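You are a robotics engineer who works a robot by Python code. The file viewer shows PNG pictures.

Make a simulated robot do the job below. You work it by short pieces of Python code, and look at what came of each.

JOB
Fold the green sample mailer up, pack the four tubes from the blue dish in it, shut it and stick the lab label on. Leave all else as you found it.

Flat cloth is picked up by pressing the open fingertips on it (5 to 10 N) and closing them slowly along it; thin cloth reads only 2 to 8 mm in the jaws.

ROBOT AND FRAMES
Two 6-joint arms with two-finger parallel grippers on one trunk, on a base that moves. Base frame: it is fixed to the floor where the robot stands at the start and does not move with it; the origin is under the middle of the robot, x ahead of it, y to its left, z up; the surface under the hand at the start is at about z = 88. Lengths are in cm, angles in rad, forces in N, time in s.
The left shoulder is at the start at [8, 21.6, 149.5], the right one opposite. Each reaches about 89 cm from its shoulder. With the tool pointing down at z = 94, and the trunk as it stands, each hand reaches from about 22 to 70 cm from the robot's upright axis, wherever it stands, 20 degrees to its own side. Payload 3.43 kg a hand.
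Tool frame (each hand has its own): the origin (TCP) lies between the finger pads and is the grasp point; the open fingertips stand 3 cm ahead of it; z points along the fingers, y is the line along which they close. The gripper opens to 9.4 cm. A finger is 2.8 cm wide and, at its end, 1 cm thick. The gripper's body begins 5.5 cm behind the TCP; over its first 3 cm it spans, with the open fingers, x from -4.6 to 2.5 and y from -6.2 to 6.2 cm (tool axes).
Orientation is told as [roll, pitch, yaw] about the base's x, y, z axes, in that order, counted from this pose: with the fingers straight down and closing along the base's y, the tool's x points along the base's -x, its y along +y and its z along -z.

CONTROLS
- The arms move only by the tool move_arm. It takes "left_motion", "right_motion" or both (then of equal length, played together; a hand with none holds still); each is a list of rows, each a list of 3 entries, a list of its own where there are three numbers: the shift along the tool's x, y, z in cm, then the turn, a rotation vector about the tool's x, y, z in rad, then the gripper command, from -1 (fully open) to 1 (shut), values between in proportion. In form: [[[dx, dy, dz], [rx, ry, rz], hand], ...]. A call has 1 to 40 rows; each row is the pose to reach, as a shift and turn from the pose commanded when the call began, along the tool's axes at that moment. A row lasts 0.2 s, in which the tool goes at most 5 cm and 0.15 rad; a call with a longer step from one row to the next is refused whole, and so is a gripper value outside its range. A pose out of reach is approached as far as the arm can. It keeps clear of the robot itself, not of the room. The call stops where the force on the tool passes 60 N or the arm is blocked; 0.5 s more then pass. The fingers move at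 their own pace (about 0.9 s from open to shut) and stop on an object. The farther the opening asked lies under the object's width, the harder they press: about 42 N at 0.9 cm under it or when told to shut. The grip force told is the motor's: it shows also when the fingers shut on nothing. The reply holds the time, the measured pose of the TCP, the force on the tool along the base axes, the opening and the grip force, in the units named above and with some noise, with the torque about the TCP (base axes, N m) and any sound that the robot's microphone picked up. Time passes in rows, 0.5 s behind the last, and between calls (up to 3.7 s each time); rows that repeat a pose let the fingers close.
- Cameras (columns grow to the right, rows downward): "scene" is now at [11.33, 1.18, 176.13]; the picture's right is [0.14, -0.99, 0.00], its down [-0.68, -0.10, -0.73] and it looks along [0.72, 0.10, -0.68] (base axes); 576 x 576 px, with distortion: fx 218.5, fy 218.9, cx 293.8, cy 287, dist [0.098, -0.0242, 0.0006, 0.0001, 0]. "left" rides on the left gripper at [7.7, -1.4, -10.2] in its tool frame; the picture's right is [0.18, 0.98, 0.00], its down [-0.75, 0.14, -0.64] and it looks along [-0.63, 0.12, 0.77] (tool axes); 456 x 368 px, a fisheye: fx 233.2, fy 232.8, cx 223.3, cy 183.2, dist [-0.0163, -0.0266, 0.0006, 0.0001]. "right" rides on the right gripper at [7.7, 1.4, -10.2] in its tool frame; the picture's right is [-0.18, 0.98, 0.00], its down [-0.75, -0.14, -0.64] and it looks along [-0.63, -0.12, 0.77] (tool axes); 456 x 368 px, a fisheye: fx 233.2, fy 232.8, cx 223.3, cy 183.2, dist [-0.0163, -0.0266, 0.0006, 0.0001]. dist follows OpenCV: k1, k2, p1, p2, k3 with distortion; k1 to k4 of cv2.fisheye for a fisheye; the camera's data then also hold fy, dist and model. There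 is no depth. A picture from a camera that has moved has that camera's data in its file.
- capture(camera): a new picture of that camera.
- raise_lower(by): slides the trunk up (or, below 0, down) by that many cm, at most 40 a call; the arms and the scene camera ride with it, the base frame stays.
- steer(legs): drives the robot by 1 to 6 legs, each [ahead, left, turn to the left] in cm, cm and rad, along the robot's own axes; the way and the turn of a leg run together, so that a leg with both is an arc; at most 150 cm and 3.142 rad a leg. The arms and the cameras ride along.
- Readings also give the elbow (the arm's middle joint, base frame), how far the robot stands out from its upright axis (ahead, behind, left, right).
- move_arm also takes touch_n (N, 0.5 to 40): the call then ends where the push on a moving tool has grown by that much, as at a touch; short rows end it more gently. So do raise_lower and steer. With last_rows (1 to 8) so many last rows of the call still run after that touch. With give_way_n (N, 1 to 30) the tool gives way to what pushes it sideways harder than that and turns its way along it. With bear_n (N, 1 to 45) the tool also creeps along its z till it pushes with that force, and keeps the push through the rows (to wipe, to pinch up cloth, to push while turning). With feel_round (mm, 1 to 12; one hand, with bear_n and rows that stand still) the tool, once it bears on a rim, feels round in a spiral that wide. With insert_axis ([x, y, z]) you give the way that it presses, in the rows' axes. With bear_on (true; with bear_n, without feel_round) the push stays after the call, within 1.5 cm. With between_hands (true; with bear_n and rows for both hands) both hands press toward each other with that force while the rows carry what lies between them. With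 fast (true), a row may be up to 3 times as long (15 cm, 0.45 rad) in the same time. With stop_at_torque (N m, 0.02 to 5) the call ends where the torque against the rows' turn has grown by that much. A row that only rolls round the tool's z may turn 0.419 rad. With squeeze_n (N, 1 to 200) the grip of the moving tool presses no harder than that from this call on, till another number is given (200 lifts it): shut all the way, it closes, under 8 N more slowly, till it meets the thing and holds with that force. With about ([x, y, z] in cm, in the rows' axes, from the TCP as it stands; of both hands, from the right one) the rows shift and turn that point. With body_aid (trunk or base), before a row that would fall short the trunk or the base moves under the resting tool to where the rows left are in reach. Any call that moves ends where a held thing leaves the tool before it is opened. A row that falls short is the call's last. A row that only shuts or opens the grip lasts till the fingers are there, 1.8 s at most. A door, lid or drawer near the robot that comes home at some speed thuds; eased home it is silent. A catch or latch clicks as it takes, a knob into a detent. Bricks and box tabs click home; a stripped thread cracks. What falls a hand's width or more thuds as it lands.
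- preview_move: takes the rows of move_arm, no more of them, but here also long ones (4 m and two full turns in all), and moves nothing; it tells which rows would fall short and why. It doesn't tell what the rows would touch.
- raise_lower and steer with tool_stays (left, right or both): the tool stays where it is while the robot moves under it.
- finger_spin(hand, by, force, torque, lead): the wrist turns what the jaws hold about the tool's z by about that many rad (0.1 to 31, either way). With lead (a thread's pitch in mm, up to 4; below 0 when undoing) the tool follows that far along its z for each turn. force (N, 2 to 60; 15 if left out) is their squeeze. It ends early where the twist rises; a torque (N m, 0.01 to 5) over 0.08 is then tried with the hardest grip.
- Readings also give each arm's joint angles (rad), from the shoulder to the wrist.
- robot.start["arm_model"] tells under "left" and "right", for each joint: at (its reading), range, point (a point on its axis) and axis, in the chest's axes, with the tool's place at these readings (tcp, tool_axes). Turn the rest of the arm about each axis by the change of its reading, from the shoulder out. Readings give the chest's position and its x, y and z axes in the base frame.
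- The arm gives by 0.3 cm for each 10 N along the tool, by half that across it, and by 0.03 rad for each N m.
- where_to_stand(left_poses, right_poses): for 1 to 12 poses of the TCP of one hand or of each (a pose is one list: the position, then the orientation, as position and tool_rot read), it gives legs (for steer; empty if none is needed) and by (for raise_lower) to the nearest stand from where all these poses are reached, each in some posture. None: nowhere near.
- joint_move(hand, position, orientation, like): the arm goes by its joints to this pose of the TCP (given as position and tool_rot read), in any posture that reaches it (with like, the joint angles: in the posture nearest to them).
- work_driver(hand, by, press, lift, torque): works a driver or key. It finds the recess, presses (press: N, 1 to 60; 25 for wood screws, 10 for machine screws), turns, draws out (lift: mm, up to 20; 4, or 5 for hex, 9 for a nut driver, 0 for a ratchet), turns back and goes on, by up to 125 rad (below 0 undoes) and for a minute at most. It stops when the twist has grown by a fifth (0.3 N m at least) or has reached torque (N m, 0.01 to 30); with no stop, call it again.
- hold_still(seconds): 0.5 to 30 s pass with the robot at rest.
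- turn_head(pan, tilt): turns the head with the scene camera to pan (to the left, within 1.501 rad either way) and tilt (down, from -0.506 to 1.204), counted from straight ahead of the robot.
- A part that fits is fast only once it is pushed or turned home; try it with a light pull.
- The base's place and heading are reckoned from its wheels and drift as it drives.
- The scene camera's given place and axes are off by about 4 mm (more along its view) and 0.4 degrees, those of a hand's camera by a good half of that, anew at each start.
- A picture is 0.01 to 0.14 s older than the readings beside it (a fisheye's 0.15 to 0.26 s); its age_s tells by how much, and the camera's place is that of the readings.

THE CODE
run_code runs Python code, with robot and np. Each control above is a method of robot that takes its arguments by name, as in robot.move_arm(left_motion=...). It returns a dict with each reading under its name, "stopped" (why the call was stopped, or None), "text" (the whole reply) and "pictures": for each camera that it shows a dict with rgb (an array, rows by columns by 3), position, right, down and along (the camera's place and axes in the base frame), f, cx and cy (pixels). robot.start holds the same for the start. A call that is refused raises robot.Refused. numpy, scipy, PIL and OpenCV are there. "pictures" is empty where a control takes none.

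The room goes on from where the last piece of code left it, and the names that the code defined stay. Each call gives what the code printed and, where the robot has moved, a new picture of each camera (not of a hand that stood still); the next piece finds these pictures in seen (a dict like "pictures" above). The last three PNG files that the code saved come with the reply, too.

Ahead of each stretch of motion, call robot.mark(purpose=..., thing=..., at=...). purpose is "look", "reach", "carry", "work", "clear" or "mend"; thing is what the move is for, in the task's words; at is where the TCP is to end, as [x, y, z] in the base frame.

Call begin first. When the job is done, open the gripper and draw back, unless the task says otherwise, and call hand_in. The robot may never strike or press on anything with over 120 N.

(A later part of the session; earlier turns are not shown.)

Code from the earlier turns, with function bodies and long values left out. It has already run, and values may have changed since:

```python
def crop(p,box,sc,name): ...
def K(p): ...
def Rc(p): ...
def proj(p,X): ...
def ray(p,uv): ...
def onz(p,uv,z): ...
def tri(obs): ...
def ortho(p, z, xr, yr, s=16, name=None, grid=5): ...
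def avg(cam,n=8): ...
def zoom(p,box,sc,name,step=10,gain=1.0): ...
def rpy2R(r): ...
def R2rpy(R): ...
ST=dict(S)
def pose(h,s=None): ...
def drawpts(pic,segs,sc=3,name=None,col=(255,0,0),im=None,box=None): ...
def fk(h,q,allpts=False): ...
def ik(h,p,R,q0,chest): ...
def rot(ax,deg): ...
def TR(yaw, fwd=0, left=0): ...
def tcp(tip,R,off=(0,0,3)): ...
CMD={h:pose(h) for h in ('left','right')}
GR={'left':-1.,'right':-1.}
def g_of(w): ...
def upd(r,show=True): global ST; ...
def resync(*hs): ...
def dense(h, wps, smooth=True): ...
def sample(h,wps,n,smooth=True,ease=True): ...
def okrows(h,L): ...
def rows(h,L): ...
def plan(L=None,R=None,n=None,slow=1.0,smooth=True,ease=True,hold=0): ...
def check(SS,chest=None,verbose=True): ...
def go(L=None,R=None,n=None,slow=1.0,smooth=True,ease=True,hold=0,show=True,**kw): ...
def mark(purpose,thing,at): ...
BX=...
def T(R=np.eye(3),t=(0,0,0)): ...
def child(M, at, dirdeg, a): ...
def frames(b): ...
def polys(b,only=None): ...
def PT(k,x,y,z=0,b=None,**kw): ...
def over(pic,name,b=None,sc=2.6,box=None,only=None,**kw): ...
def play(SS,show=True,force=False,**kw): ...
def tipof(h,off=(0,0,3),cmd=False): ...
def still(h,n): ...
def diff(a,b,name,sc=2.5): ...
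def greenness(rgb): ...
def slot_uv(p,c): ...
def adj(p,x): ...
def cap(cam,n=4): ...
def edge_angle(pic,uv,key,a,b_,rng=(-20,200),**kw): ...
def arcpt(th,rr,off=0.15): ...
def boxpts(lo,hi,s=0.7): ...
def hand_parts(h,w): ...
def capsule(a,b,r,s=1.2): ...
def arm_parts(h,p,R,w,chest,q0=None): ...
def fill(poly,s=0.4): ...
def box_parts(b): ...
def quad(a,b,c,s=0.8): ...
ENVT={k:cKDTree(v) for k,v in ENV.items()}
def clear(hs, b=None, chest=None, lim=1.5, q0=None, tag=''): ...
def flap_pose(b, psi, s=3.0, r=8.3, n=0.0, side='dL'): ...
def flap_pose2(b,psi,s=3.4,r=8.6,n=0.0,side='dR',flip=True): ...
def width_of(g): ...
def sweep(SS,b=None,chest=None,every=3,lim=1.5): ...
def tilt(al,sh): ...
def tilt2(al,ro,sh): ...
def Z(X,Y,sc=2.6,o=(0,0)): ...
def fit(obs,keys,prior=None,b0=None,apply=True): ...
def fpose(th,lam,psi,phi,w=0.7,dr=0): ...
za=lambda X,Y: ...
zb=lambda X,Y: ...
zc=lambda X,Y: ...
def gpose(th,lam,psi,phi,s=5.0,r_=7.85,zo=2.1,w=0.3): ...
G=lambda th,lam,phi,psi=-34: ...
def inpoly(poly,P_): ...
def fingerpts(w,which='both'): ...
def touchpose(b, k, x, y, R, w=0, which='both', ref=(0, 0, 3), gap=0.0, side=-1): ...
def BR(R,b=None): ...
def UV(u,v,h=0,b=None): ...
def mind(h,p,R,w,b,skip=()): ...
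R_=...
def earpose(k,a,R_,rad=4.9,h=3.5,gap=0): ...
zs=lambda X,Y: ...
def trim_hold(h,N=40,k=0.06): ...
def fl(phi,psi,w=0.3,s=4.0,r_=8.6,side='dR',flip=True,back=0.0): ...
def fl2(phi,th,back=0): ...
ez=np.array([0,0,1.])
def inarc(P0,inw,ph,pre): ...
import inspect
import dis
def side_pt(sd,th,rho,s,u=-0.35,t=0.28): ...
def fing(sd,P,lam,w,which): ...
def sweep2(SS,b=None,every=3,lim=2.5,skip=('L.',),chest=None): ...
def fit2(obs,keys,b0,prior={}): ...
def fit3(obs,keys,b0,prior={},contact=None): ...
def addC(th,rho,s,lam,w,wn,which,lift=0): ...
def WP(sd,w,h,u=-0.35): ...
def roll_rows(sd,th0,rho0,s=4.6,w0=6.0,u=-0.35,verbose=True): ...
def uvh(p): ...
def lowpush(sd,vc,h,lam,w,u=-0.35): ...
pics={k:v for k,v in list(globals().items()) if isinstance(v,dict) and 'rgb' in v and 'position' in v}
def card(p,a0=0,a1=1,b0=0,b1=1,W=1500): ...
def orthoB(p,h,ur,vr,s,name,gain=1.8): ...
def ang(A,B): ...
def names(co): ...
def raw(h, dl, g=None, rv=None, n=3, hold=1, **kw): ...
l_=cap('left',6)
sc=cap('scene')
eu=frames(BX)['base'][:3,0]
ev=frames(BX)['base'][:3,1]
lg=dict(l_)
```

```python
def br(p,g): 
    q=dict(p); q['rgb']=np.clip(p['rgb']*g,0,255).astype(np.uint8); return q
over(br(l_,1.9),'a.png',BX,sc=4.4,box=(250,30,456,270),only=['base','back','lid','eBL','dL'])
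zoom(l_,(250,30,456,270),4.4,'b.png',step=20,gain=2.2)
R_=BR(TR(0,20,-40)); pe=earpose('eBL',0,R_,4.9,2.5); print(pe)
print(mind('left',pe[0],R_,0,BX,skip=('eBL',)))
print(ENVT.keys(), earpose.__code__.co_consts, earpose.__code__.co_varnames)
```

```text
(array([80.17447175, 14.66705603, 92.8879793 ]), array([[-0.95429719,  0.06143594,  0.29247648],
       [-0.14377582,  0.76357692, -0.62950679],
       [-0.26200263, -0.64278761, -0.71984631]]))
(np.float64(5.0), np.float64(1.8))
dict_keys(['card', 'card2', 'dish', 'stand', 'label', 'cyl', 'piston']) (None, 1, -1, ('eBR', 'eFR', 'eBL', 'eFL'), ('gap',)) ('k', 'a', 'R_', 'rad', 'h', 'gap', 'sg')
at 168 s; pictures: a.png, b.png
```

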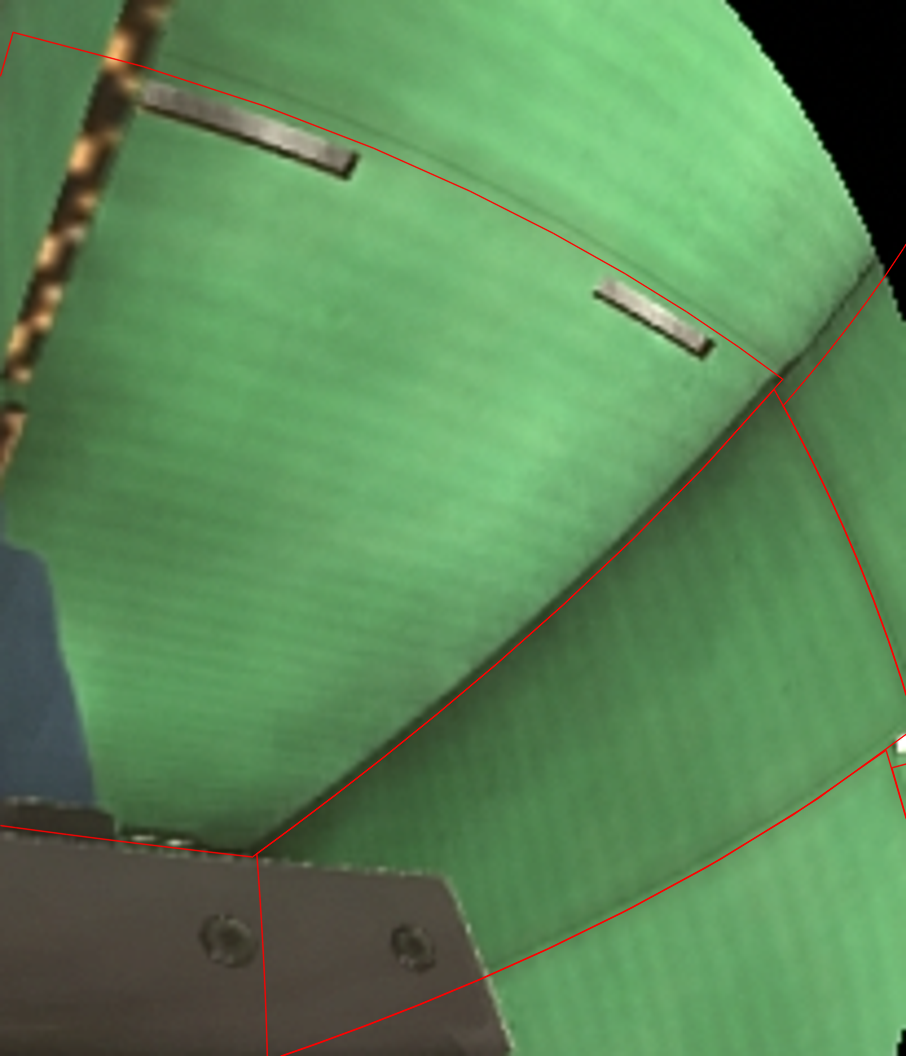

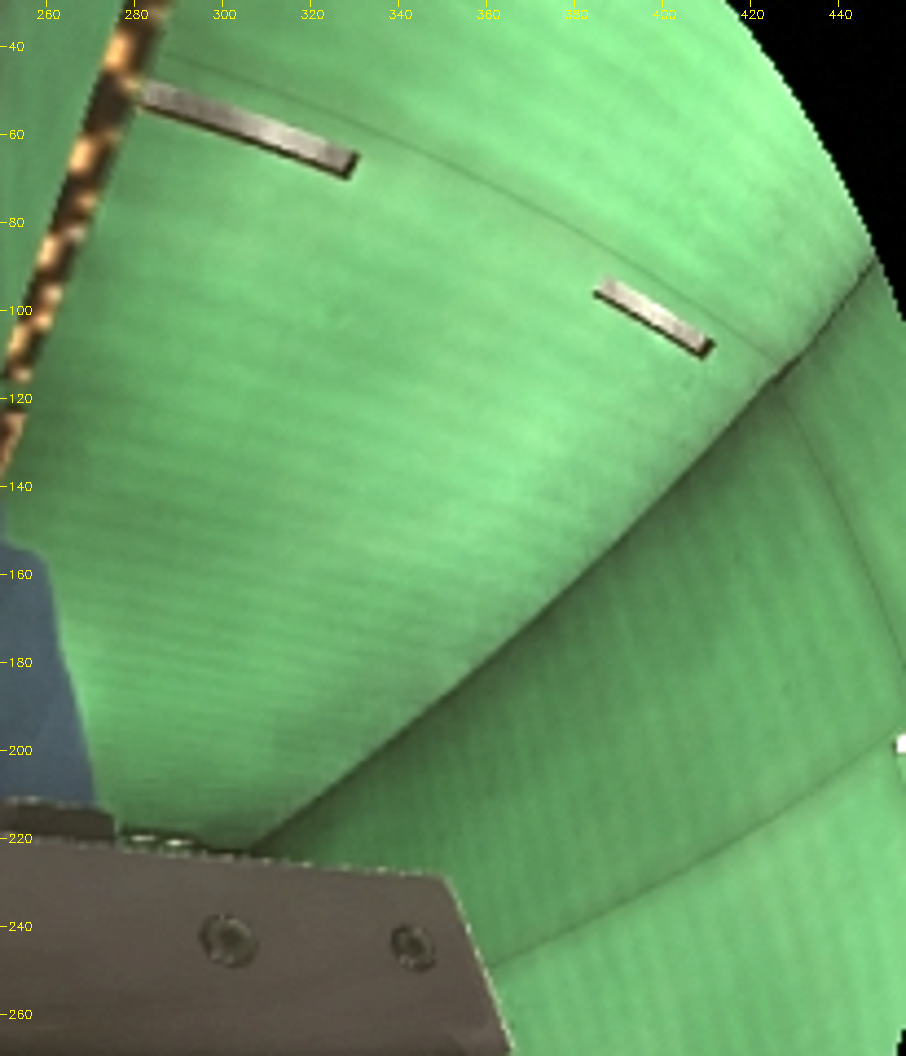

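```python
def evalear(k,R_,h,rad=4.9,angs=(0,25,50,80,110,138),b0=None):
    q=np.array(ST['left_joint angles']); out=[]; mm=9; er=0
    for a in angs:
        p_,_=earpose(k,a,R_,rad,h); b_=dict(b0 or BX); b_[k]=a
        out.append(mind('left',p_,R_,0,b_,skip=(k,)))
        r=ik('left',p_,R_,q,np.array(ST['chest position'])); q=r[0]; er=max(er,r[1]); mm=min(mm,r[2])
    o=np.array(out,float); return o[:,0].min(),o[:,1].min(),round(float(er),2),round(float(mm),2)
print(ik('left',*earpose('eFL',0,BR(TR(0,9,-30)),4.9,4),np.array(ST['left_joint angles']),np.array(ST['chest position'])))
for yaw in (-90,-45,0):
    for fwd,lf in ((0,-20),(9,-30),(0,-30)):
        print('F',yaw,fwd,lf,evalear('eFL',BR(TR(yaw,fwd,lf)),4.0))
for yaw in (-90,-45,0):
    for fwd,lf in ((20,-40),(30,-30),(25,-45),(15,-50)):
        print('B',yaw,fwd,lf,evalear('eBL',BR(TR(yaw,fwd,lf)),2.8,b0=dict(BX,eFL=92)))
```

```text
(array([ 0.41937833,  0.16060744,  0.        ,  1.51361617,  0.54404797,
       -1.75915701, -0.37629284]), np.float64(2.2308464012179825e-12), np.float64(0.24797298659340616))
F -90 0 -20 (np.float64(1.0), np.float64(3.2), 0.0, 0.17)
F -90 9 -30 (np.float64(0.8), np.float64(2.5), 0.0, 0.25)
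F -90 0 -30 (np.float64(0.9), np.float64(3.1), 0.0, 0.15)
F -45 0 -20 (np.float64(0.9), np.float64(2.2), 0.0, 0.16)
F -45 9 -30 (np.float64(0.7), np.float64(1.7), 0.0, 0.25)
F -45 0 -30 (np.float64(0.7), np.float64(2.2), 0.0, 0.14)
F 0 0 -20 (np.float64(1.0), np.float64(3.4), 0.0, 0.17)
F 0 9 -30 (np.float64(0.7), np.float64(2.7), 0.0, 0.25)
F 0 0 -30 (np.float64(0.8), np.float64(3.3), 0.0, 0.14)
B -90 20 -40 (np.float64(5.1), np.float64(0.6), 5.22, 0.0)
B -90 30 -30 (np.float64(4.0), np.float64(0.1), 0.0, 0.76)
B -90 25 -45 (np.float64(3.3), np.float64(0.2), 5.09, 0.0)
B -90 15 -50 (np.float64(3.8), np.float64(1.0), 2.82, 0.0)
B -45 20 -40 (np.float64(2.1), np.float64(0.7), 5.21, 0.0)
B -45 30 -30 (np.float64(1.9), np.float64(0.2), 0.0, 0.77)
B -45 25 -45 (np.float64(0.4), np.float64(0.2), 5.07, 0.0)
B -45 15 -50 (np.float64(1.4), np.float64(0.4), 3.06, 0.0)
B 0 20 -40 (np.float64(5.2), np.float64(0.6), 5.22, 0.0)
B 0 30 -30 (np.float64(3.9), np.float64(0.1), 0.0, 0.77)
B 0 25 -45 (np.float64(3.8), np.float64(0.3), 5.08, 0.0)
B 0 15 -50 (np.float64(3.7), np.float64(0.8), 2.77, 0.0)
at 168 s; pictures: none, as the robot has not moved
```

```python
res=[]
b0=dict(BX,eFL=92)
for yaw in (-90,0,20):
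  for fwd in (5,12,20):
    for lf in (-42,-50,-58):
      for h in (2.6,3.4):
        R_=BR(TR(yaw,fwd,lf)); out=[]
        for a in (0,25,50,80,110,138):
            p_,_=earpose('eBL',a,R_,5.3,h); out.append(mind('left',p_,R_,0,dict(b0,eBL=a),skip=('eBL',)))
        o=np.array(out,float); res.append((o[:,1].min(),o[:,0].min(),yaw,fwd,lf,h,list(o[:,1])))
res.sort(key=lambda r:-min(r[0],r[1]))
for r in res[:12]: print([float(x) if not isinstance(x,list) else [float(y) for y in x] for x in r])
```

```text
[1.2, 3.2, -90.0, 5.0, -50.0, 3.4, [2.4, 2.4, 2.5, 2.2, 1.2, 1.2]]
[1.1, 3.4, -90.0, 5.0, -42.0, 2.6, [2.0, 1.8, 1.8, 1.8, 1.1, 1.1]]
[1.1, 4.3, -90.0, 5.0, -42.0, 3.4, [2.6, 2.6, 2.2, 2.2, 1.1, 1.3]]
[1.0, 2.7, -90.0, 5.0, -50.0, 2.6, [1.7, 1.6, 1.7, 1.7, 1.1, 1.0]]
[0.9, 5.2, -90.0, 12.0, -42.0, 3.4, [2.6, 2.5, 2.5, 2.2, 0.9, 0.9]]
[0.9, 4.1, -90.0, 12.0, -50.0, 3.4, [2.4, 2.4, 2.4, 2.2, 1.0, 0.9]]
[0.9, 1.8, 0.0, 5.0, -58.0, 2.6, [1.9, 1.8, 1.9, 1.9, 0.9, 1.3]]
[0.9, 2.2, 0.0, 5.0, -58.0, 3.4, [2.6, 2.6, 2.7, 1.9, 0.9, 1.4]]
[0.8, 3.2, -90.0, 12.0, -50.0, 2.6, [2.1, 1.6, 1.6, 1.6, 0.8, 0.8]]
[0.8, 3.8, 0.0, 5.0, -42.0, 3.4, [2.1, 2.5, 2.0, 1.9, 0.8, 1.3]]
[0.8, 2.6, 0.0, 5.0, -50.0, 2.6, [1.9, 1.9, 1.9, 1.9, 0.8, 1.3]]
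[0.8, 3.1, 0.0, 5.0, -50.0, 3.4, [2.7, 2.7, 2.7, 1.9, 0.8, 1.4]]
at 168 s; pictures: none, as the robot has not moved
```

```python
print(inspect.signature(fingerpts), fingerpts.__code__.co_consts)
for wh in ('both','+','-',1,-1):
    try:
        L_=fingerpts(4,wh); print(wh,L_.shape,L_.min(0),L_.max(0))
    except Exception as e: print(wh,e)
dis.dis(earpose)
```

```text
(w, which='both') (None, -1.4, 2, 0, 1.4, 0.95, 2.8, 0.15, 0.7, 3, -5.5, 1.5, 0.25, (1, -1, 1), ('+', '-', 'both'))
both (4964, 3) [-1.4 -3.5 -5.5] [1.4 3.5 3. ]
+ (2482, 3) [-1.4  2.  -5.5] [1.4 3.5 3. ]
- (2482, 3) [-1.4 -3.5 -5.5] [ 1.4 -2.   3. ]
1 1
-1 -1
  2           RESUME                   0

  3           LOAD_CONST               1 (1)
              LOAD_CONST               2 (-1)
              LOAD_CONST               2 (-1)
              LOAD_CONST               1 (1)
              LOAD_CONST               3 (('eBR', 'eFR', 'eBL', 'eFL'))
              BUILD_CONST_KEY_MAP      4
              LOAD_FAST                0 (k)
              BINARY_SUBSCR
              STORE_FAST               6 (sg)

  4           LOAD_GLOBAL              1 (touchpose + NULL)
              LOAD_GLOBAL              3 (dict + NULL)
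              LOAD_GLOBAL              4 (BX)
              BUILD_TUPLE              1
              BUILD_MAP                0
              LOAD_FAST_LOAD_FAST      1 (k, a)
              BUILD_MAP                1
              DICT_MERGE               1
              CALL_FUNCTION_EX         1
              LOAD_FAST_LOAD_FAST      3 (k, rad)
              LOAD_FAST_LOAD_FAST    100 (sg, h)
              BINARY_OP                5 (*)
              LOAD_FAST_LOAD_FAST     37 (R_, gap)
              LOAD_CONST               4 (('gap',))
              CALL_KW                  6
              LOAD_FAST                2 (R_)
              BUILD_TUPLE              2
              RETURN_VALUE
at 168 s; pictures: none, as the robot has not moved
```

```python
resync('left')
RF=BR(TR(-90,0,-20))
def efl(a,gap=0,h=4.2): return touchpose(dict(BX,eFL=a),'eFL',4.9,h,RF,4.0,'-',(0,-2.5,3),gap)
p0=CMD['left'][0]; g4=g_of(4.0)
pe0=efl(0,0.7)
wp=[(p0+ez*0.3,RF,g_of(2.4)),(p0+ev*3+ez*1.6+eu*0.6,RF,g4),(pe0-ev*2.5,RF,g4),(pe0,RF,g4)]
S1=plan(L=wp,n=8)['left']
angs=[5,15,28,42,57,72,87,101,114,125,133,137]
S2=[(efl(a),RF,g4) for a in angs]
S3=[(efl(a,g_,h_),RF,g4) for a,g_,h_ in ((128,0,4.2),(110,0,4.2),(92,0.4,4.2),(75,1.0,4.2))]
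SS={'left':S1+S2+S3}
ea=[0]*8+angs+[128,110,92,92]
for i in (7,10,14,19,23): print(i,uvh(SS['left'][i][0]+RF@np.array([0,-2.5,3])),uvh(SS['left'][i][0]+RF@np.array([0,2.5,3])))
check(SS); sweep2(SS,lambda i:dict(BX,eFL=ea[i]),every=2,lim=1.5,skip=('R.',))
```

```text
7 [-8.66 15.95  4.23] [-3.66 15.95  4.23]
10 [-6.05 16.    4.18] [-1.05 16.    4.18]
14 [-2.37 12.92  4.12] [ 2.63 12.92  4.12]
19 [-2.76  8.47  4.12] [2.24 8.47 4.12]
23 [-3.14 14.9   4.13] [ 1.86 14.9   4.13]
left rows 24 err 0.00 margin 0.19 jump 0.07 elbow 113.0 q [ 0.23  0.44  0.    1.18  0.34 -1.72 -1.84]
0 L e0.0 m0.30; R e0.0 m0.40; L.f+/front 0.3; L.f-/front 0.0; L.body/R.body 7.9
2 L e0.0 m0.30; R e0.0 m0.40; L.f-/front 1.1; L.body/R.body 8.0
4 L e0.0 m0.22; R e0.0 m0.40; L.f-/dish 0.9; L.f-/front 1.0; L.f-/eFL 1.0
6 L e0.0 m0.20; R e0.0 m0.40; L.f-/dish 1.3; L.f-/eFL 0.8
8 L e0.0 m0.21; R e0.0 m0.40; L.f-/eFL 0.2
10 L e0.0 m0.23; R e0.0 m0.40; L.f-/eFL 0.1
12 L e0.0 m0.27; R e0.0 m0.40; L.f-/eFL 0.2
14 L e0.0 m0.31; R e0.0 m0.40; L.f-/eFL 0.2
16 L e0.0 m0.32; R e0.0 m0.40; L.f-/eFL 0.2
18 L e0.0 m0.31; R e0.0 m0.40; L.f-/eFL 0.1
20 L e0.0 m0.32; R e0.0 m0.40; L.f-/eFL 0.2
22 L e0.0 m0.31; R e0.0 m0.40; L.f-/eFL 0.5
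23 L e0.0 m0.29; R e0.0 m0.40
at 168 s; pictures: none, as the robot has not moved
```

```python
mark('work','mailer front left ear',S2[-1][0])
play(SS,squeeze_n=200)
l_=cap('left'); r_=cap('right')
over(br(l_,1.5),'a.png',dict(BX,eFL=92),sc=2.4,only=['base','back','front','eFL','eBL','sL'])
orthoB(r_,0,(-8.5,0),(-13,-8),100,'b.png',3.0)
```

```text
t 173.3 stopped: None chest [13.4, -12.01, 147.93]
  left [70.01, 13.63, 95.08] [-0.004 -0.349 -1.645] F [-0.1, 0.4, -0.2] T [0.02, 0.01, 0.03] w 4.02 gf 0.1
  right [69.47, -13.35, 93.99] [-0.13  -0.007 -0.079] F [0.6, -0.4, 3.5] T [0.83, -0.08, -0.18] w 1.52 gf 21.5
  | left joints allow a turn about the tool's z of: [1.047, -4.712]
at 173 s; pictures: scene, left, a.png, b.png
```

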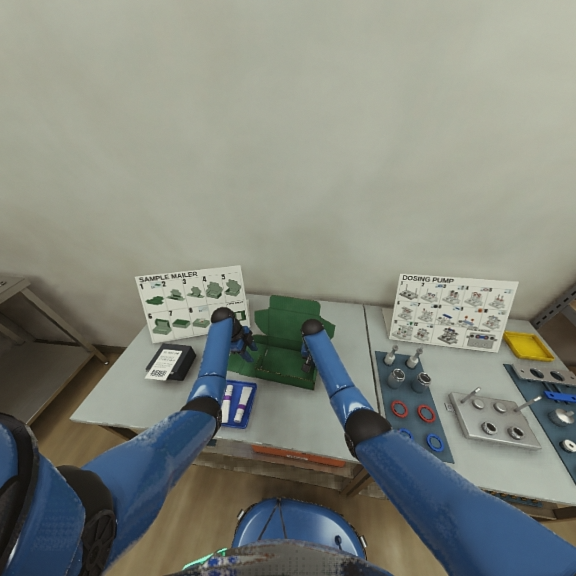

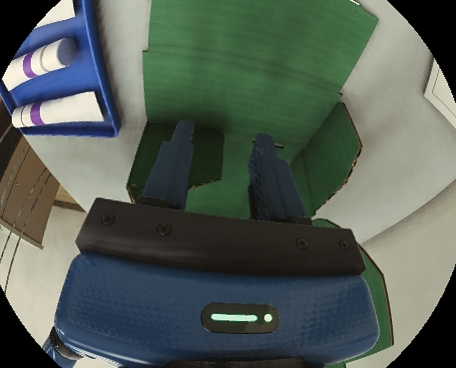

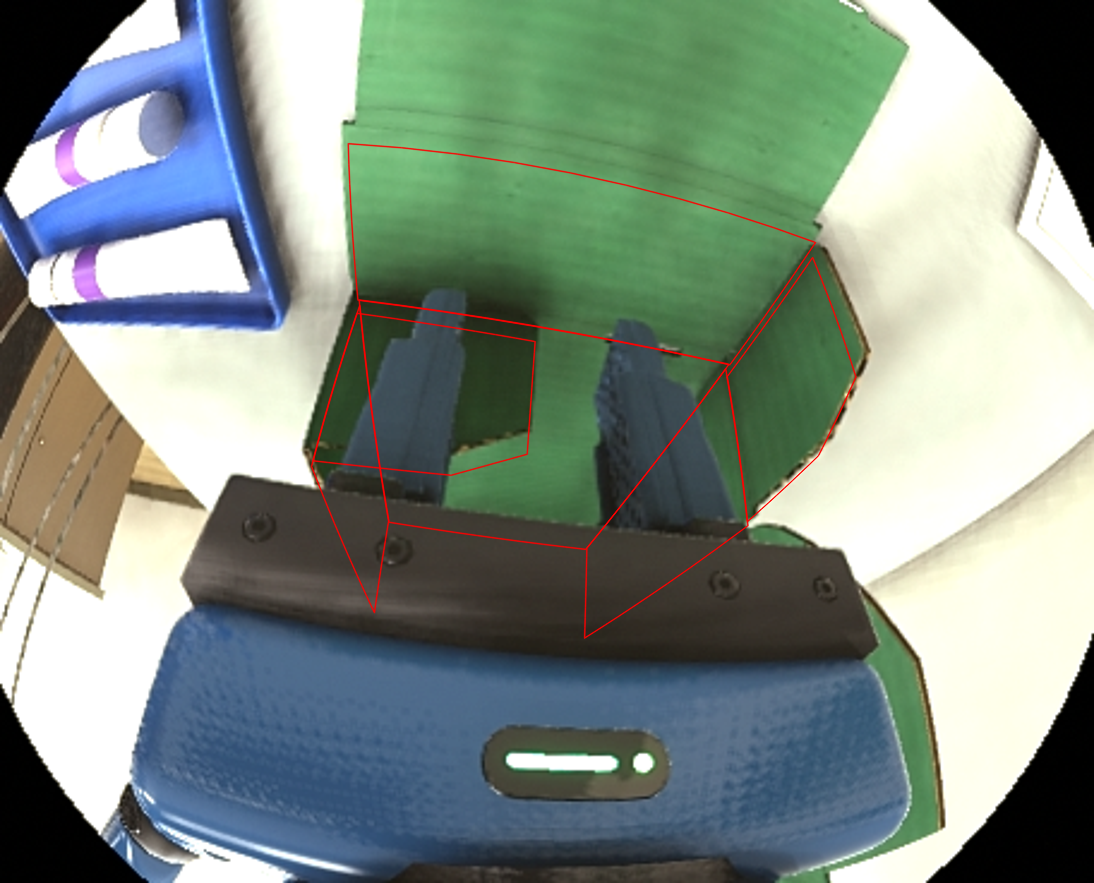

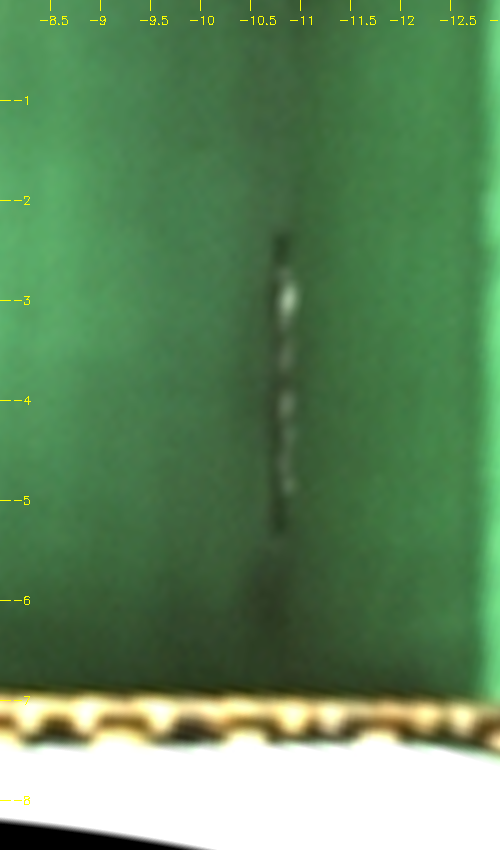

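```python
l_=cap('left',8)
orthoB(l_,0,(-9,9),(9,28),56,'a.png',1.5)
print(uvh(l_['position']))
```

```text
[-2.34 26.64 13.88]
at 173 s; pictures: a.png
```

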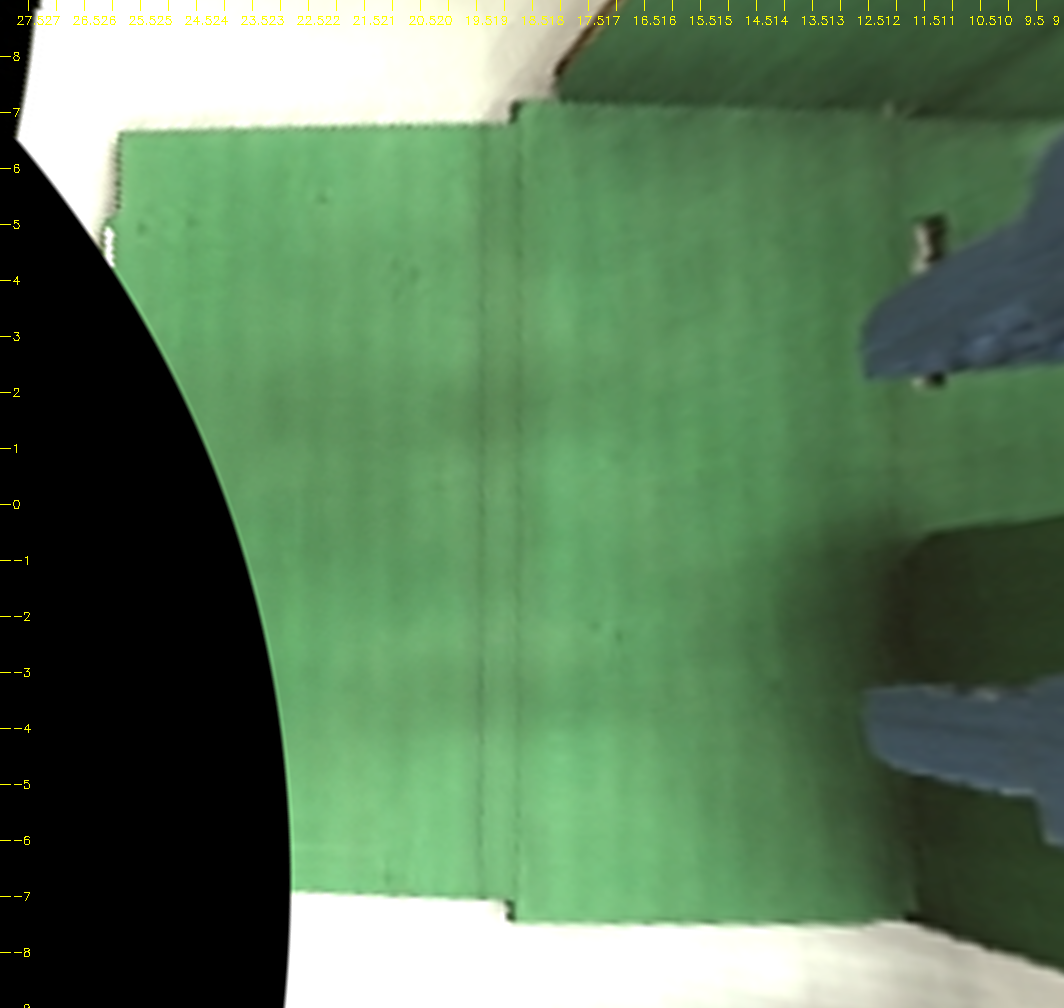

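```python
pm,Rm=pose('right'); w0=ST['right_width']
Pc=pm+Rm@np.array([0,-w0/2,3-4.23]); print('outer contact',uvh(Pc))
pc0,Rc0=CMD['right']; print(uvh(pc0),uvh(pm))
rowsG=[]
for i in range(1,8):
    ph=7.5+12.5*i/7; Rr=BR(TR(0,0,-ph)); Rcmd=BR(TR(0,0,-(ph+1.5+2.3*min(1,i/2))))
    dh=(4.23+np.sin(np.radians(ph)))/np.cos(np.radians(ph)); ww=0.95*np.cos(np.radians(ph))+dh*np.sin(np.radians(ph))
    p_=Pc+Rr@np.array([0,ww/2,4.23-3])-ez*0.6*min(1,i/4)+(pc0-pm)
    rowsG.append((p_,Rcmd,1.0))
rowsG+=[rowsG[-1]]
check({'right':rowsG})
mark('mend','mailer right side tabs',rowsG[-1][0])
play({'right':rowsG},squeeze_n=200)
r_=cap('right')
orthoB(r_,0,(-8.5,0),(-13,-8),100,'b.png',3.0); zoom(r_,(150,5,280,205),5.5,'a.png',step=10,gain=3.0)
```

```text
outer contact [  0.77 -11.62   7.03]
[  0.61 -10.98   5.68] [  0.78 -11.02   5.71]
right rows 8 err 0.00 margin 0.39 jump 0.06 elbow 119.4 q [-0.53  0.71  0.    0.62 -0.34 -1.58  0.65]
t 174.9 stopped: None chest [13.03, -12.3, 147.89]
  left [69.88, 13.57, 95.35] [-0.004 -0.346 -1.645] F [0.0, -0.5, -0.7] T [0.03, -0.01, 0.01] w 4.02 gf 0.1
  right [69.6, -13.19, 93.49] [-0.341 -0.008 -0.081] F [-5.3, -7.7, 21.4] T [2.32, -0.26, 0.14] w 2.49 gf 42.2
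  | right joints allow a turn about the tool's z of: [2.269, -3.665] | heard: click, click
at 175 s; pictures: scene, right, b.png, a.png
```

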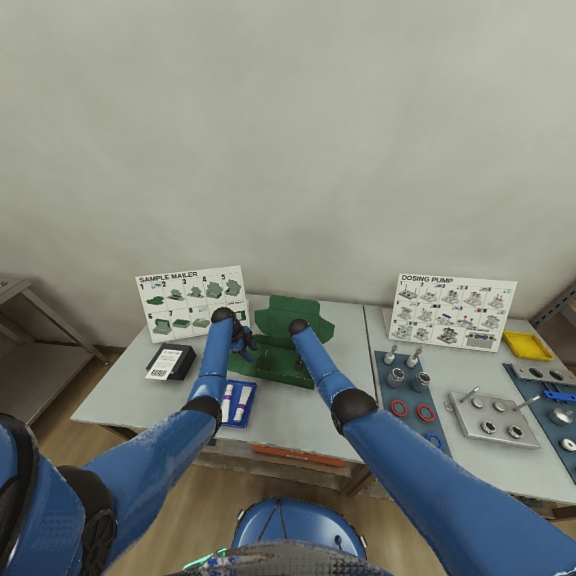

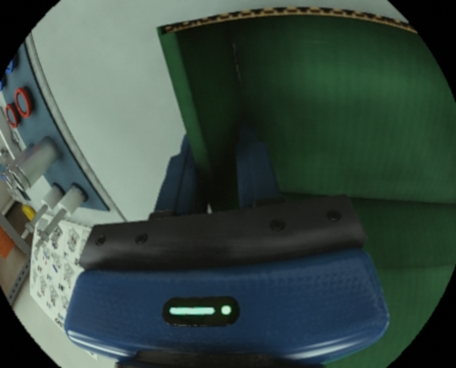

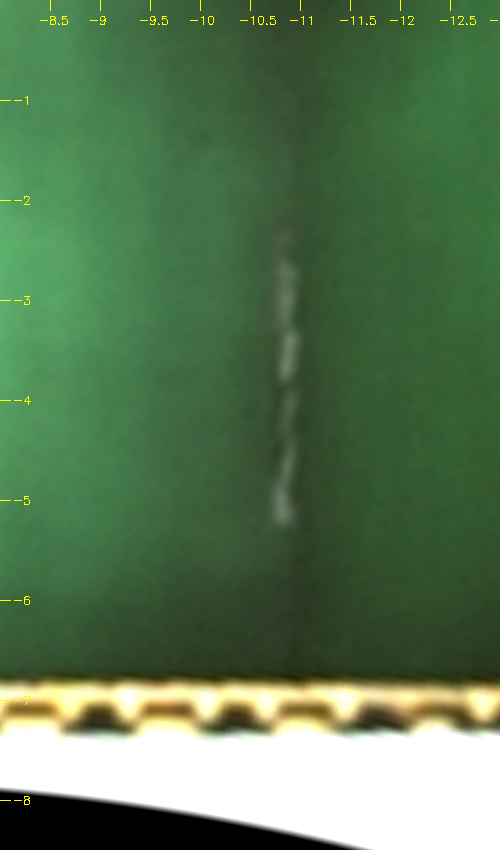

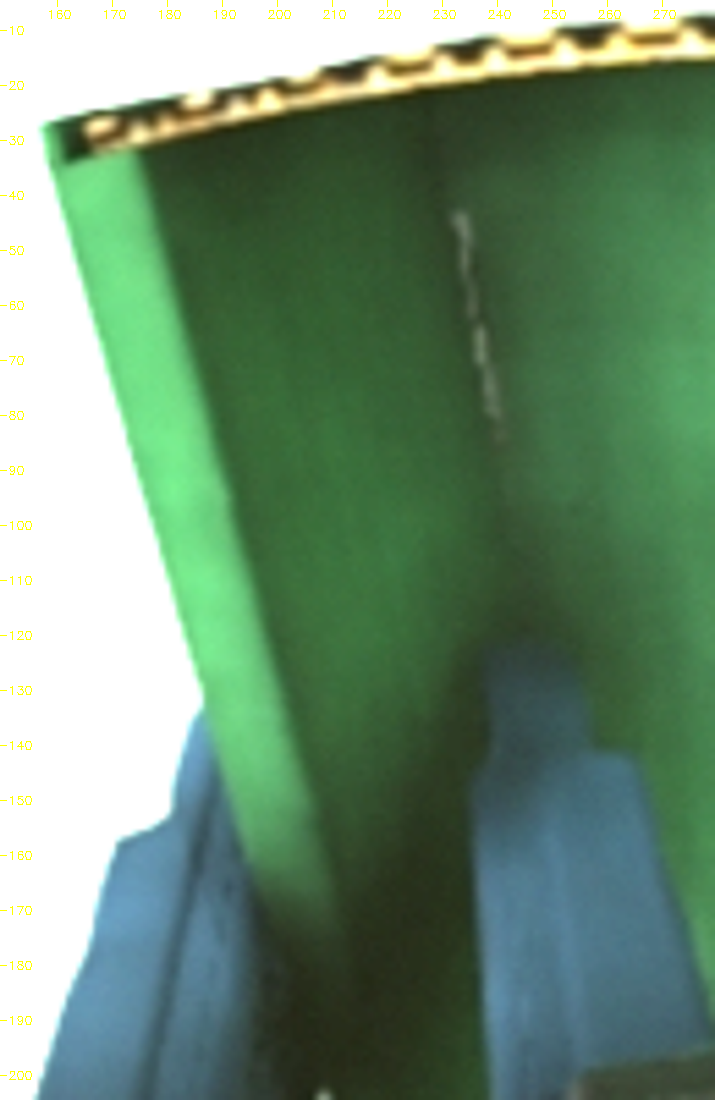

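```python
mark('clear','mailer right side wall',pose('right')[0]+[0,-0.3,0.3])
Rm=pose('right')[1]
def rawrows(h,steps):
    R=pose(h)[1]
    return [[list(map(float,R.T@np.array(d,float))),list(map(float,R.T@np.array(rv,float))),float(g)] for d,rv,g in steps]
g36=g_of(3.7)
r=robot.move_arm(right_motion=rawrows('right',[((-0.15,-0.25,0.4),(0.03,0,0),g36),((-0.3,-0.45,0.75),(0.07,0,0),g36),((-0.3,-0.45,0.9),(0.16,0,0),g36),((-0.3,-0.45,1.0),(0.255,0,0),g36)]))
upd(r); GR['right']=g36; resync('right','left')
r_=cap('right')
orthoB(r_,0,(-8.5,0),(-13,-8),100,'b.png',3.0); orthoB(r_,7.0,(-9,-2),(-13,-8),100,'c.png',2.2)
print(uvh(tipof('right')))
```

```text
t 176.2 stopped: None chest [13.56, -12.15, 147.89]
  left [70.18, 13.55, 95.15] [-0.006 -0.347 -1.641] F [0.1, 1.3, -0.6] T [0.01, 0.03, -0.06] w 4.02 gf 0.0
  right [69.27, -13.57, 93.88] [-0.166  0.012 -0.081] F [-0.1, 0.4, 0.5] T [-0.01, 0.01, 0.03] w 3.74 gf 0.1
  | right joints allow a turn about the tool's z of: [2.443, -3.491]
[  0.56 -11.75   2.64]
at 176 s; pictures: scene, right, b.png, c.png
```

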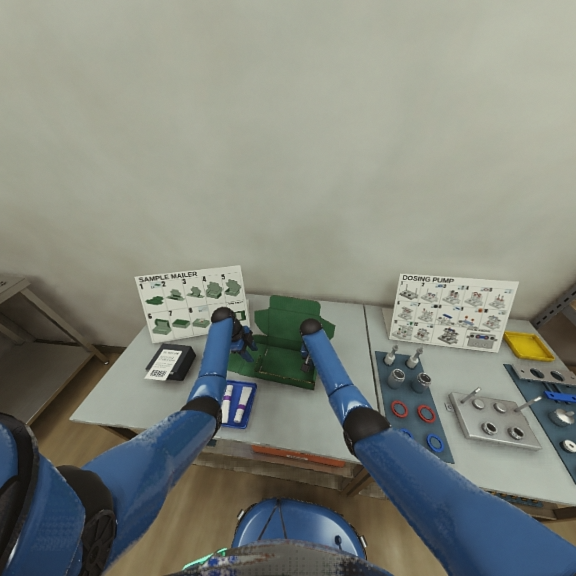

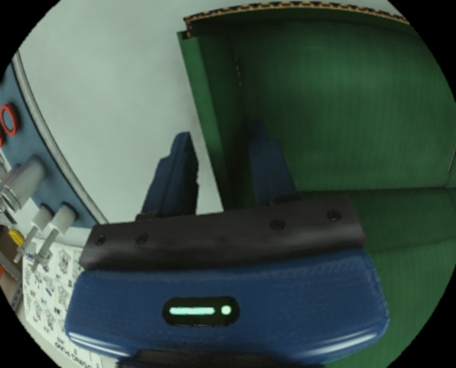

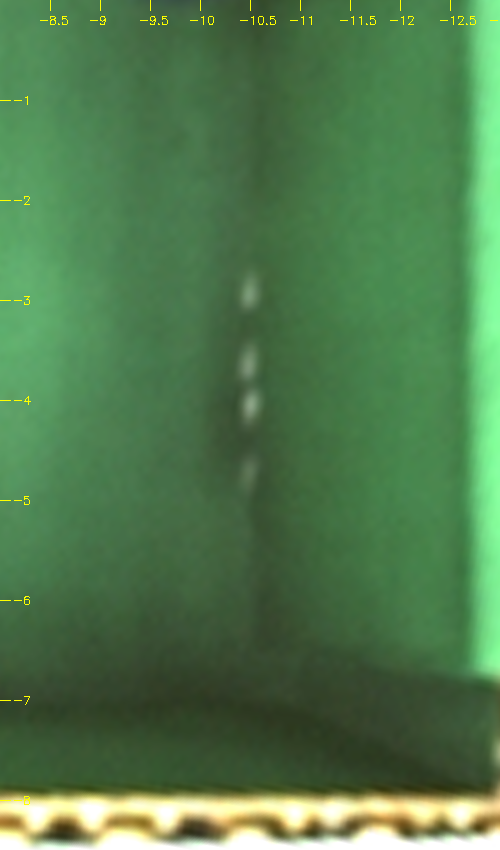

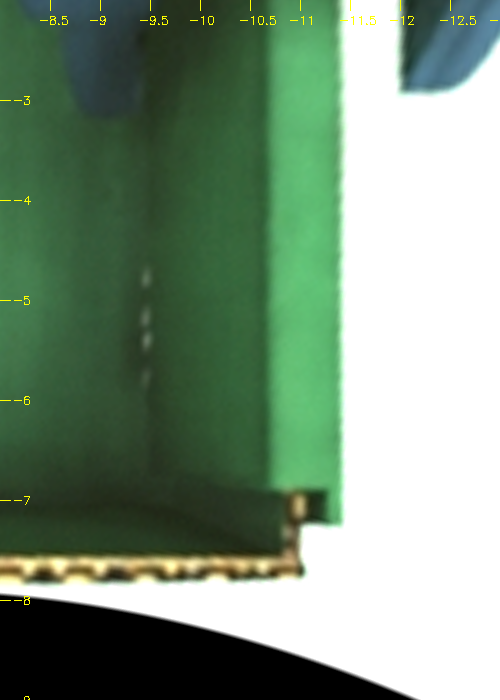

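```python
BX.update(eFL=88,front=86,x=BX['x']+0.2)
RBk=BR(TR(-90,5,-45)); dv=ev*0.35
def ebl(a,gap=0,h=3.2,rad=5.1): return earpose('eBL',a,RBk,rad,h,gap)[0]+dv
R1=BR(TR(-90,2,-30))
wp=[(tcp(UV(1.5,18.6,4.0),R1),R1,g_of(2.0)),(tcp(UV(5.0,20.6,3.4),RBk),RBk,1.0),(tcp(UV(8.6,20.4,3.2),RBk),RBk,1.0),(tcp(UV(9.6,18.2,3.2),RBk),RBk,1.0),(ebl(0,0.7),RBk,1.0)]
S1=plan(L=wp,n=10)['left']
angs=[5,15,28,42,57,72,87,101,114,125,133,138]
S2=[(ebl(a),RBk,1.0) for a in angs]
S3=[(ebl(a,g_),RBk,1.0) for a,g_ in ((129,0),(111,0),(93,0.4),(76,1.0))]
pr,Rr=CMD['right']; pr2=pr+ev*0.35
SR=[(pr+ev*0.2,Rr,g_of(2.6)),(pr2,Rr,g_of(1.9))]+[(pr2,Rr,1.0)]*(len(S1+S2+S3)-2)
SS={'left':S1+S2+S3,'right':SR}
ea=[0]*10+angs+[129,111,93,92]
for i in (9,14,21,25): print(i,uvh(SS['left'][i][0]+RBk@np.array([0,0,3])))
check(SS); sweep2(SS,lambda i:dict(BX,eBL=ea[i]),every=1,lim=2.0,skip=('R.',))
```

```text
9 [ 9.49 16.5   3.16]
14 [ 3.89 15.5   3.26]
21 [2.79 8.6  3.28]
25 [ 2.95 15.02  3.28]
left rows 26 err 4.44 margin 0.00 jump 0.41 elbow 116.9 q [ 0.36  0.93  0.    0.04  0.76 -1.36 -2.3 ]
right rows 26 err 0.00 margin 0.38 jump 0.01 elbow 119.0 q [-0.46  0.56  0.    0.97 -0.14 -1.63  0.54]
0 L e0.0 m0.29; R e0.0 m0.38
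1 L e0.0 m0.32; R e0.0 m0.38
2 L e0.0 m0.37; R e0.0 m0.38
3 L e0.0 m0.44; R e0.0 m0.38
4 L e0.5 m0.18; R e0.0 m0.38
5 L e2.0 m0.18; R e0.0 m0.38
6 L e3.6 m0.18; R e0.0 m0.38; L.f+/eBL 1.8; L.f-/eBL 1.8
7 L e4.4 m0.18; R e0.0 m0.38; L.f+/eBL 1.9; L.f-/eBL 1.0
8 L e4.0 m0.18; R e0.0 m0.38; L.f+/eBL 2.0; L.f-/eBL 1.0
9 L e3.7 m0.18; R e0.0 m0.38; L.f+/eBL 1.8; L.f-/eBL 0.6
10 L e3.1 m0.18; R e0.0 m0.38; L.f+/eBL 1.1; L.f-/eBL 0.2
11 L e2.6 m0.18; R e0.0 m0.38; L.f+/eBL 1.2; L.f-/eBL 0.2
12 L e2.0 m0.18; R e0.0 m0.38; L.f+/eBL 1.1; L.f-/eBL 0.3
13 L e1.3 m0.18; R e0.0 m0.38; L.f+/eBL 1.0; L.f-/eBL 0.3
14 L e0.4 m0.18; R e0.0 m0.38; L.f+/eBL 0.9; L.f-/eBL 0.3
15 L e0.2 m0.00; R e0.0 m0.38; L.f+/eBL 0.8; L.f-/eBL 0.4
16 L e0.8 m0.00; R e0.0 m0.38; L.f+/eBL 0.6; L.f-/eBL 0.5
17 L e1.2 m0.00; R e0.0 m0.38; L.f+/eBL 0.5; L.f-/eFL 1.8; L.f-/eBL 0.6
18 L e1.5 m0.00; R e0.0 m0.38; L.f+/eBL 0.4; L.f-/eFL 1.4; L.f-/eBL 0.7
19 L e1.5 m0.00; R e0.0 m0.38; L.f+/eBL 0.3; L.f-/eFL 1.4; L.f-/eBL 0.8; L.body/dL 1.8
20 L e1.5 m0.00; R e0.0 m0.38; L.f+/eBL 0.2; L.f-/eFL 1.6; L.f-/eBL 0.9; L.body/dL 1.4
21 L e1.5 m0.00; R e0.0 m0.38; L.f+/eBL 0.3; L.f-/eFL 1.8; L.f-/eBL 0.9; L.body/dL 1.1
22 L e1.5 m0.00; R e0.0 m0.38; L.f+/eBL 0.3; L.f-/eFL 1.5; L.f-/eBL 0.8; L.body/dL 1.6
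23 L e1.4 m0.00; R e0.0 m0.38; L.f+/eBL 0.4; L.f-/eFL 1.5; L.f-/eBL 0.7
24 L e0.9 m0.00; R e0.0 m0.38; L.f+/eBL 0.9; L.f-/eFL 1.9; L.f-/eBL 0.9
25 L e0.0 m0.01; R e0.0 m0.38
at 176 s; pictures: none, as the robot has not moved
```

```python
def planBL(fw,lf,h=3.2,show=True):
    global RBk,S1,S2,S3,SS
    RBk=BR(TR(-90,fw,lf)); R1=BR(TR(-90,fw/2,-30))
    wp=[(tcp(UV(1.5,18.6,4.0),R1),R1,g_of(2.0)),(tcp(UV(5.0,20.8,3.4),RBk),RBk,1.0),(tcp(UV(8.9,20.6,h),RBk),RBk,1.0),(tcp(UV(10.2,18.2,h),RBk),RBk,1.0),(ebl(0,0.7,h),RBk,1.0)]
    S1=plan(L=wp,n=10)['left']
    S2=[(ebl(a,0,h),RBk,1.0) for a in angs]
    S3=[(ebl(a,g_,h),RBk,1.0) for a,g_ in ((129,0),(111,0),(93,0.4),(76,1.0))]
    SS={'left':S1+S2+S3,'right':SR}
    check(SS)
    if show: sweep2(SS,lambda i:dict(BX,eBL=ea[i]),every=1,lim=1.8,skip=('R.',))
for fw,lf in ((14,-42),(18,-42),(22,-42),(18,-38)): print(fw,lf); planBL(fw,lf,show=False)
planBL(20,-42)
```

```text
14 -42
left rows 26 err 3.94 margin 0.00 jump 0.36 elbow 116.7 q [ 0.38  0.91  0.    0.03  0.83 -1.28 -2.36]
right rows 26 err 0.00 margin 0.38 jump 0.01 elbow 119.0 q [-0.46  0.56  0.    0.97 -0.14 -1.63  0.54]
18 -42
left rows 26 err 4.71 margin 0.00 jump 0.41 elbow 116.7 q [ 0.39  0.89  0.    0.03  0.89 -1.25 -2.4 ]
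right rows 26 err 0.00 margin 0.38 jump 0.01 elbow 119.0 q [-0.46  0.56  0.    0.97 -0.14 -1.63  0.54]
22 -42
left rows 26 err 5.43 margin 0.00 jump 0.30 elbow 116.6 q [ 0.41  0.87  0.    0.03  0.95 -1.23 -2.45]
right rows 26 err 0.00 margin 0.38 jump 0.01 elbow 119.0 q [-0.46  0.56  0.    0.97 -0.14 -1.63  0.54]
18 -38
left rows 26 err 5.47 margin 0.00 jump 0.50 elbow 116.6 q [ 0.38  0.9   0.    0.03  0.84 -1.23 -2.38]
right rows 26 err 0.00 margin 0.38 jump 0.01 elbow 119.0 q [-0.46  0.56  0.    0.97 -0.14 -1.63  0.54]
left rows 26 err 5.07 margin 0.00 jump 0.49 elbow 116.6 q [ 0.4   0.88  0.    0.03  0.92 -1.24 -2.43]
right rows 26 err 0.00 margin 0.38 jump 0.01 elbow 119.0 q [-0.46  0.56  0.    0.97 -0.14 -1.63  0.54]
0 L e0.0 m0.30; R e0.0 m0.38
1 L e0.0 m0.34; R e0.0 m0.38
2 L e0.0 m0.39; R e0.0 m0.38
3 L e0.0 m0.45; R e0.0 m0.38
4 L e0.0 m0.51; R e0.0 m0.38
5 L e0.0 m0.59; R e0.0 m0.38; L.cam/stand 0.9
6 L e0.1 m0.18; R e0.0 m0.38; L.cam/stand 1.8
7 L e1.1 m0.18; R e0.0 m0.38; L.f-/eBL 1.4
8 L e1.0 m0.18; R e0.0 m0.38; L.f-/eBL 0.7
9 L e0.9 m0.18; R e0.0 m0.38; L.f-/eBL 0.9
10 L e0.2 m0.18; R e0.0 m0.38; L.f+/eBL 1.7; L.f-/eBL 0.2
11 L e0.5 m0.00; R e0.0 m0.38; L.f+/eBL 1.2; L.f-/eBL 0.2
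12 L e1.2 m0.00; R e0.0 m0.38; L.f+/eBL 1.2; L.f-/eBL 0.3
13 L e2.0 m0.00; R e0.0 m0.38; L.f+/eBL 1.2; L.f-/eBL 0.3
14 L e2.8 m0.00; R e0.0 m0.38; L.f+/eBL 1.0; L.f-/eBL 0.4
15 L e3.6 m0.00; R e0.0 m0.38; L.f+/eBL 0.9; L.f-/eBL 0.4
16 L e4.3 m0.00; R e0.0 m0.38; L.f+/eBL 0.7; L.f-/eBL 0.4
17 L e4.8 m0.00; R e0.0 m0.38; L.f+/eBL 0.5; L.f-/eFL 1.0; L.f-/eBL 0.5
18 L e5.0 m0.00; R e0.0 m0.38; L.f+/eBL 0.4; L.f-/eFL 0.5; L.f-/eBL 0.6
19 L e5.1 m0.00; R e0.0 m0.38; L.f+/eBL 0.4; L.f-/eFL 0.5; L.f-/eBL 0.7
20 L e5.1 m0.00; R e0.0 m0.38; L.f+/eBL 0.3; L.f-/eFL 0.7; L.f-/eBL 0.7
21 L e5.0 m0.00; R e0.0 m0.38; L.f+/eBL 0.3; L.f-/eFL 0.8; L.f-/eBL 0.8
22 L e5.1 m0.00; R e0.0 m0.38; L.f+/eBL 0.3; L.f-/eFL 0.6; L.f-/eBL 0.7
23 L e5.0 m0.00; R e0.0 m0.38; L.f+/eBL 0.5; L.f-/eFL 0.5; L.f-/eBL 0.6
24 L e4.4 m0.00; R e0.0 m0.38; L.f+/eBL 1.0; L.f-/eBL 0.8
25 L e3.4 m0.00; R e0.0 m0.38
at 176 s; pictures: none, as the robot has not moved
```

```python
ch=np.array(ST['chest position'])+[0,10,0]
def planBL(yaw,fw,lf,h=3.2,show=True,chest=None):
    global RBk,S1,S2,S3,SS,ea
    RBk=BR(TR(yaw,fw,lf)); R1=BR(TR(-68,fw/3,-25)); R2=BR(TR(-30,fw*0.7,-35))
    wp=[(tcp(UV(0.3,18.0,4.2),R1),R1,1.0),(tcp(UV(3.8,20.9,3.8),R2),R2,1.0),(tcp(UV(8.6,21.0,h),RBk),RBk,1.0),(tcp(UV(10.3,18.4,h),RBk),RBk,1.0),(ebl(0,0.7,h),RBk,1.0)]
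    S1=plan(L=wp)['left']
    S2=[(ebl(a,0,h),RBk,1.0) for a in angs]
    S3=[(ebl(a,g_,h),RBk,1.0) for a,g_ in ((129,0),(111,0),(93,0.4),(76,1.0))]
    SS={'left':S1+S2+S3}; ea=[0]*len(S1)+angs+[129,111,93,92]
    check(SS,chest)
    if show: sweep2(SS,lambda i:dict(BX,eBL=ea[i]),every=1,lim=2.0,skip=('R.',),chest=chest)
planBL(0,12,-43,chest=ch)
```

```text
left rows 31 err 4.45 margin 0.00 jump 0.27 elbow 115.9 q [ 0.2   0.89  0.    0.03  0.9  -1.23 -0.69]
0 L e0.0 m0.34; R e0.0 m0.32
1 L e0.0 m0.35; R e0.0 m0.32
2 L e0.0 m0.37; R e0.0 m0.32
3 L e0.0 m0.39; R e0.0 m0.32
4 L e0.0 m0.40; R e0.0 m0.32
5 L e0.0 m0.42; R e0.0 m0.32
6 L e0.0 m0.44; R e0.0 m0.32
7 L e0.0 m0.47; R e0.0 m0.32
8 L e0.0 m0.51; R e0.0 m0.32
9 L e0.0 m0.55; R e0.0 m0.32
10 L e0.0 m0.59; R e0.0 m0.32
11 L e0.0 m0.32; R e0.0 m0.32
12 L e0.8 m0.18; R e0.0 m0.32
13 L e1.1 m0.18; R e0.0 m0.32; L.f+/eBL 1.4; L.f-/eBL 1.1
14 L e0.8 m0.18; R e0.0 m0.32; L.f+/eBL 0.9; L.f-/eBL 0.9
15 L e0.1 m0.18; R e0.0 m0.32; L.f+/eBL 0.4; L.f-/eBL 0.3
16 L e0.3 m0.00; R e0.0 m0.32; L.f+/eBL 0.5; L.f-/eBL 0.3
17 L e1.1 m0.00; R e0.0 m0.32; L.f+/eBL 0.6; L.f-/eBL 0.3
18 L e1.9 m0.00; R e0.0 m0.32; L.f+/eBL 0.8; L.f-/eBL 0.3
19 L e2.8 m0.00; R e0.0 m0.32; L.f+/eBL 0.9; L.f-/eBL 0.3
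20 L e3.5 m0.00; R e0.0 m0.32; L.f+/eBL 1.0; L.f-/eBL 0.4
21 L e4.1 m0.00; R e0.0 m0.32; L.f+/eFL 2.0; L.f+/eBL 1.1; L.f-/eFL 1.7; L.f-/eBL 0.4
22 L e4.4 m0.00; R e0.0 m0.32; L.f+/eFL 1.4; L.f+/eBL 1.0; L.f-/eFL 1.2; L.f-/eBL 0.4
23 L e4.5 m0.00; R e0.0 m0.32; L.f+/eFL 1.2; L.f+/eBL 1.0; L.f-/eFL 1.1; L.f-/eBL 0.3
24 L e4.4 m0.00; R e0.0 m0.32; L.f+/eFL 1.2; L.f+/eBL 0.9; L.f-/eFL 1.2; L.f-/eBL 0.3
25 L e4.4 m0.00; R e0.0 m0.32; L.f+/eFL 1.3; L.f+/eBL 0.8; L.f-/eFL 1.3; L.f-/eBL 0.3
26 L e4.3 m0.00; R e0.0 m0.32; L.f+/eFL 1.5; L.f+/eBL 0.7; L.f-/eFL 1.6; L.f-/eBL 0.3
27 L e4.4 m0.00; R e0.0 m0.32; L.f+/eFL 1.3; L.f+/eBL 0.8; L.f-/eFL 1.3; L.f-/eBL 0.4
28 L e4.4 m0.00; R e0.0 m0.32; L.f+/eFL 1.2; L.f+/eBL 1.0; L.f-/eFL 1.1; L.f-/eBL 0.3
29 L e4.2 m0.00; R e0.0 m0.32; L.f+/eFL 1.7; L.f+/eBL 1.5; L.f-/eFL 1.5; L.f-/eBL 0.7
30 L e3.4 m0.00; R e0.0 m0.32
at 176 s; pictures: none, as the robot has not moved
```

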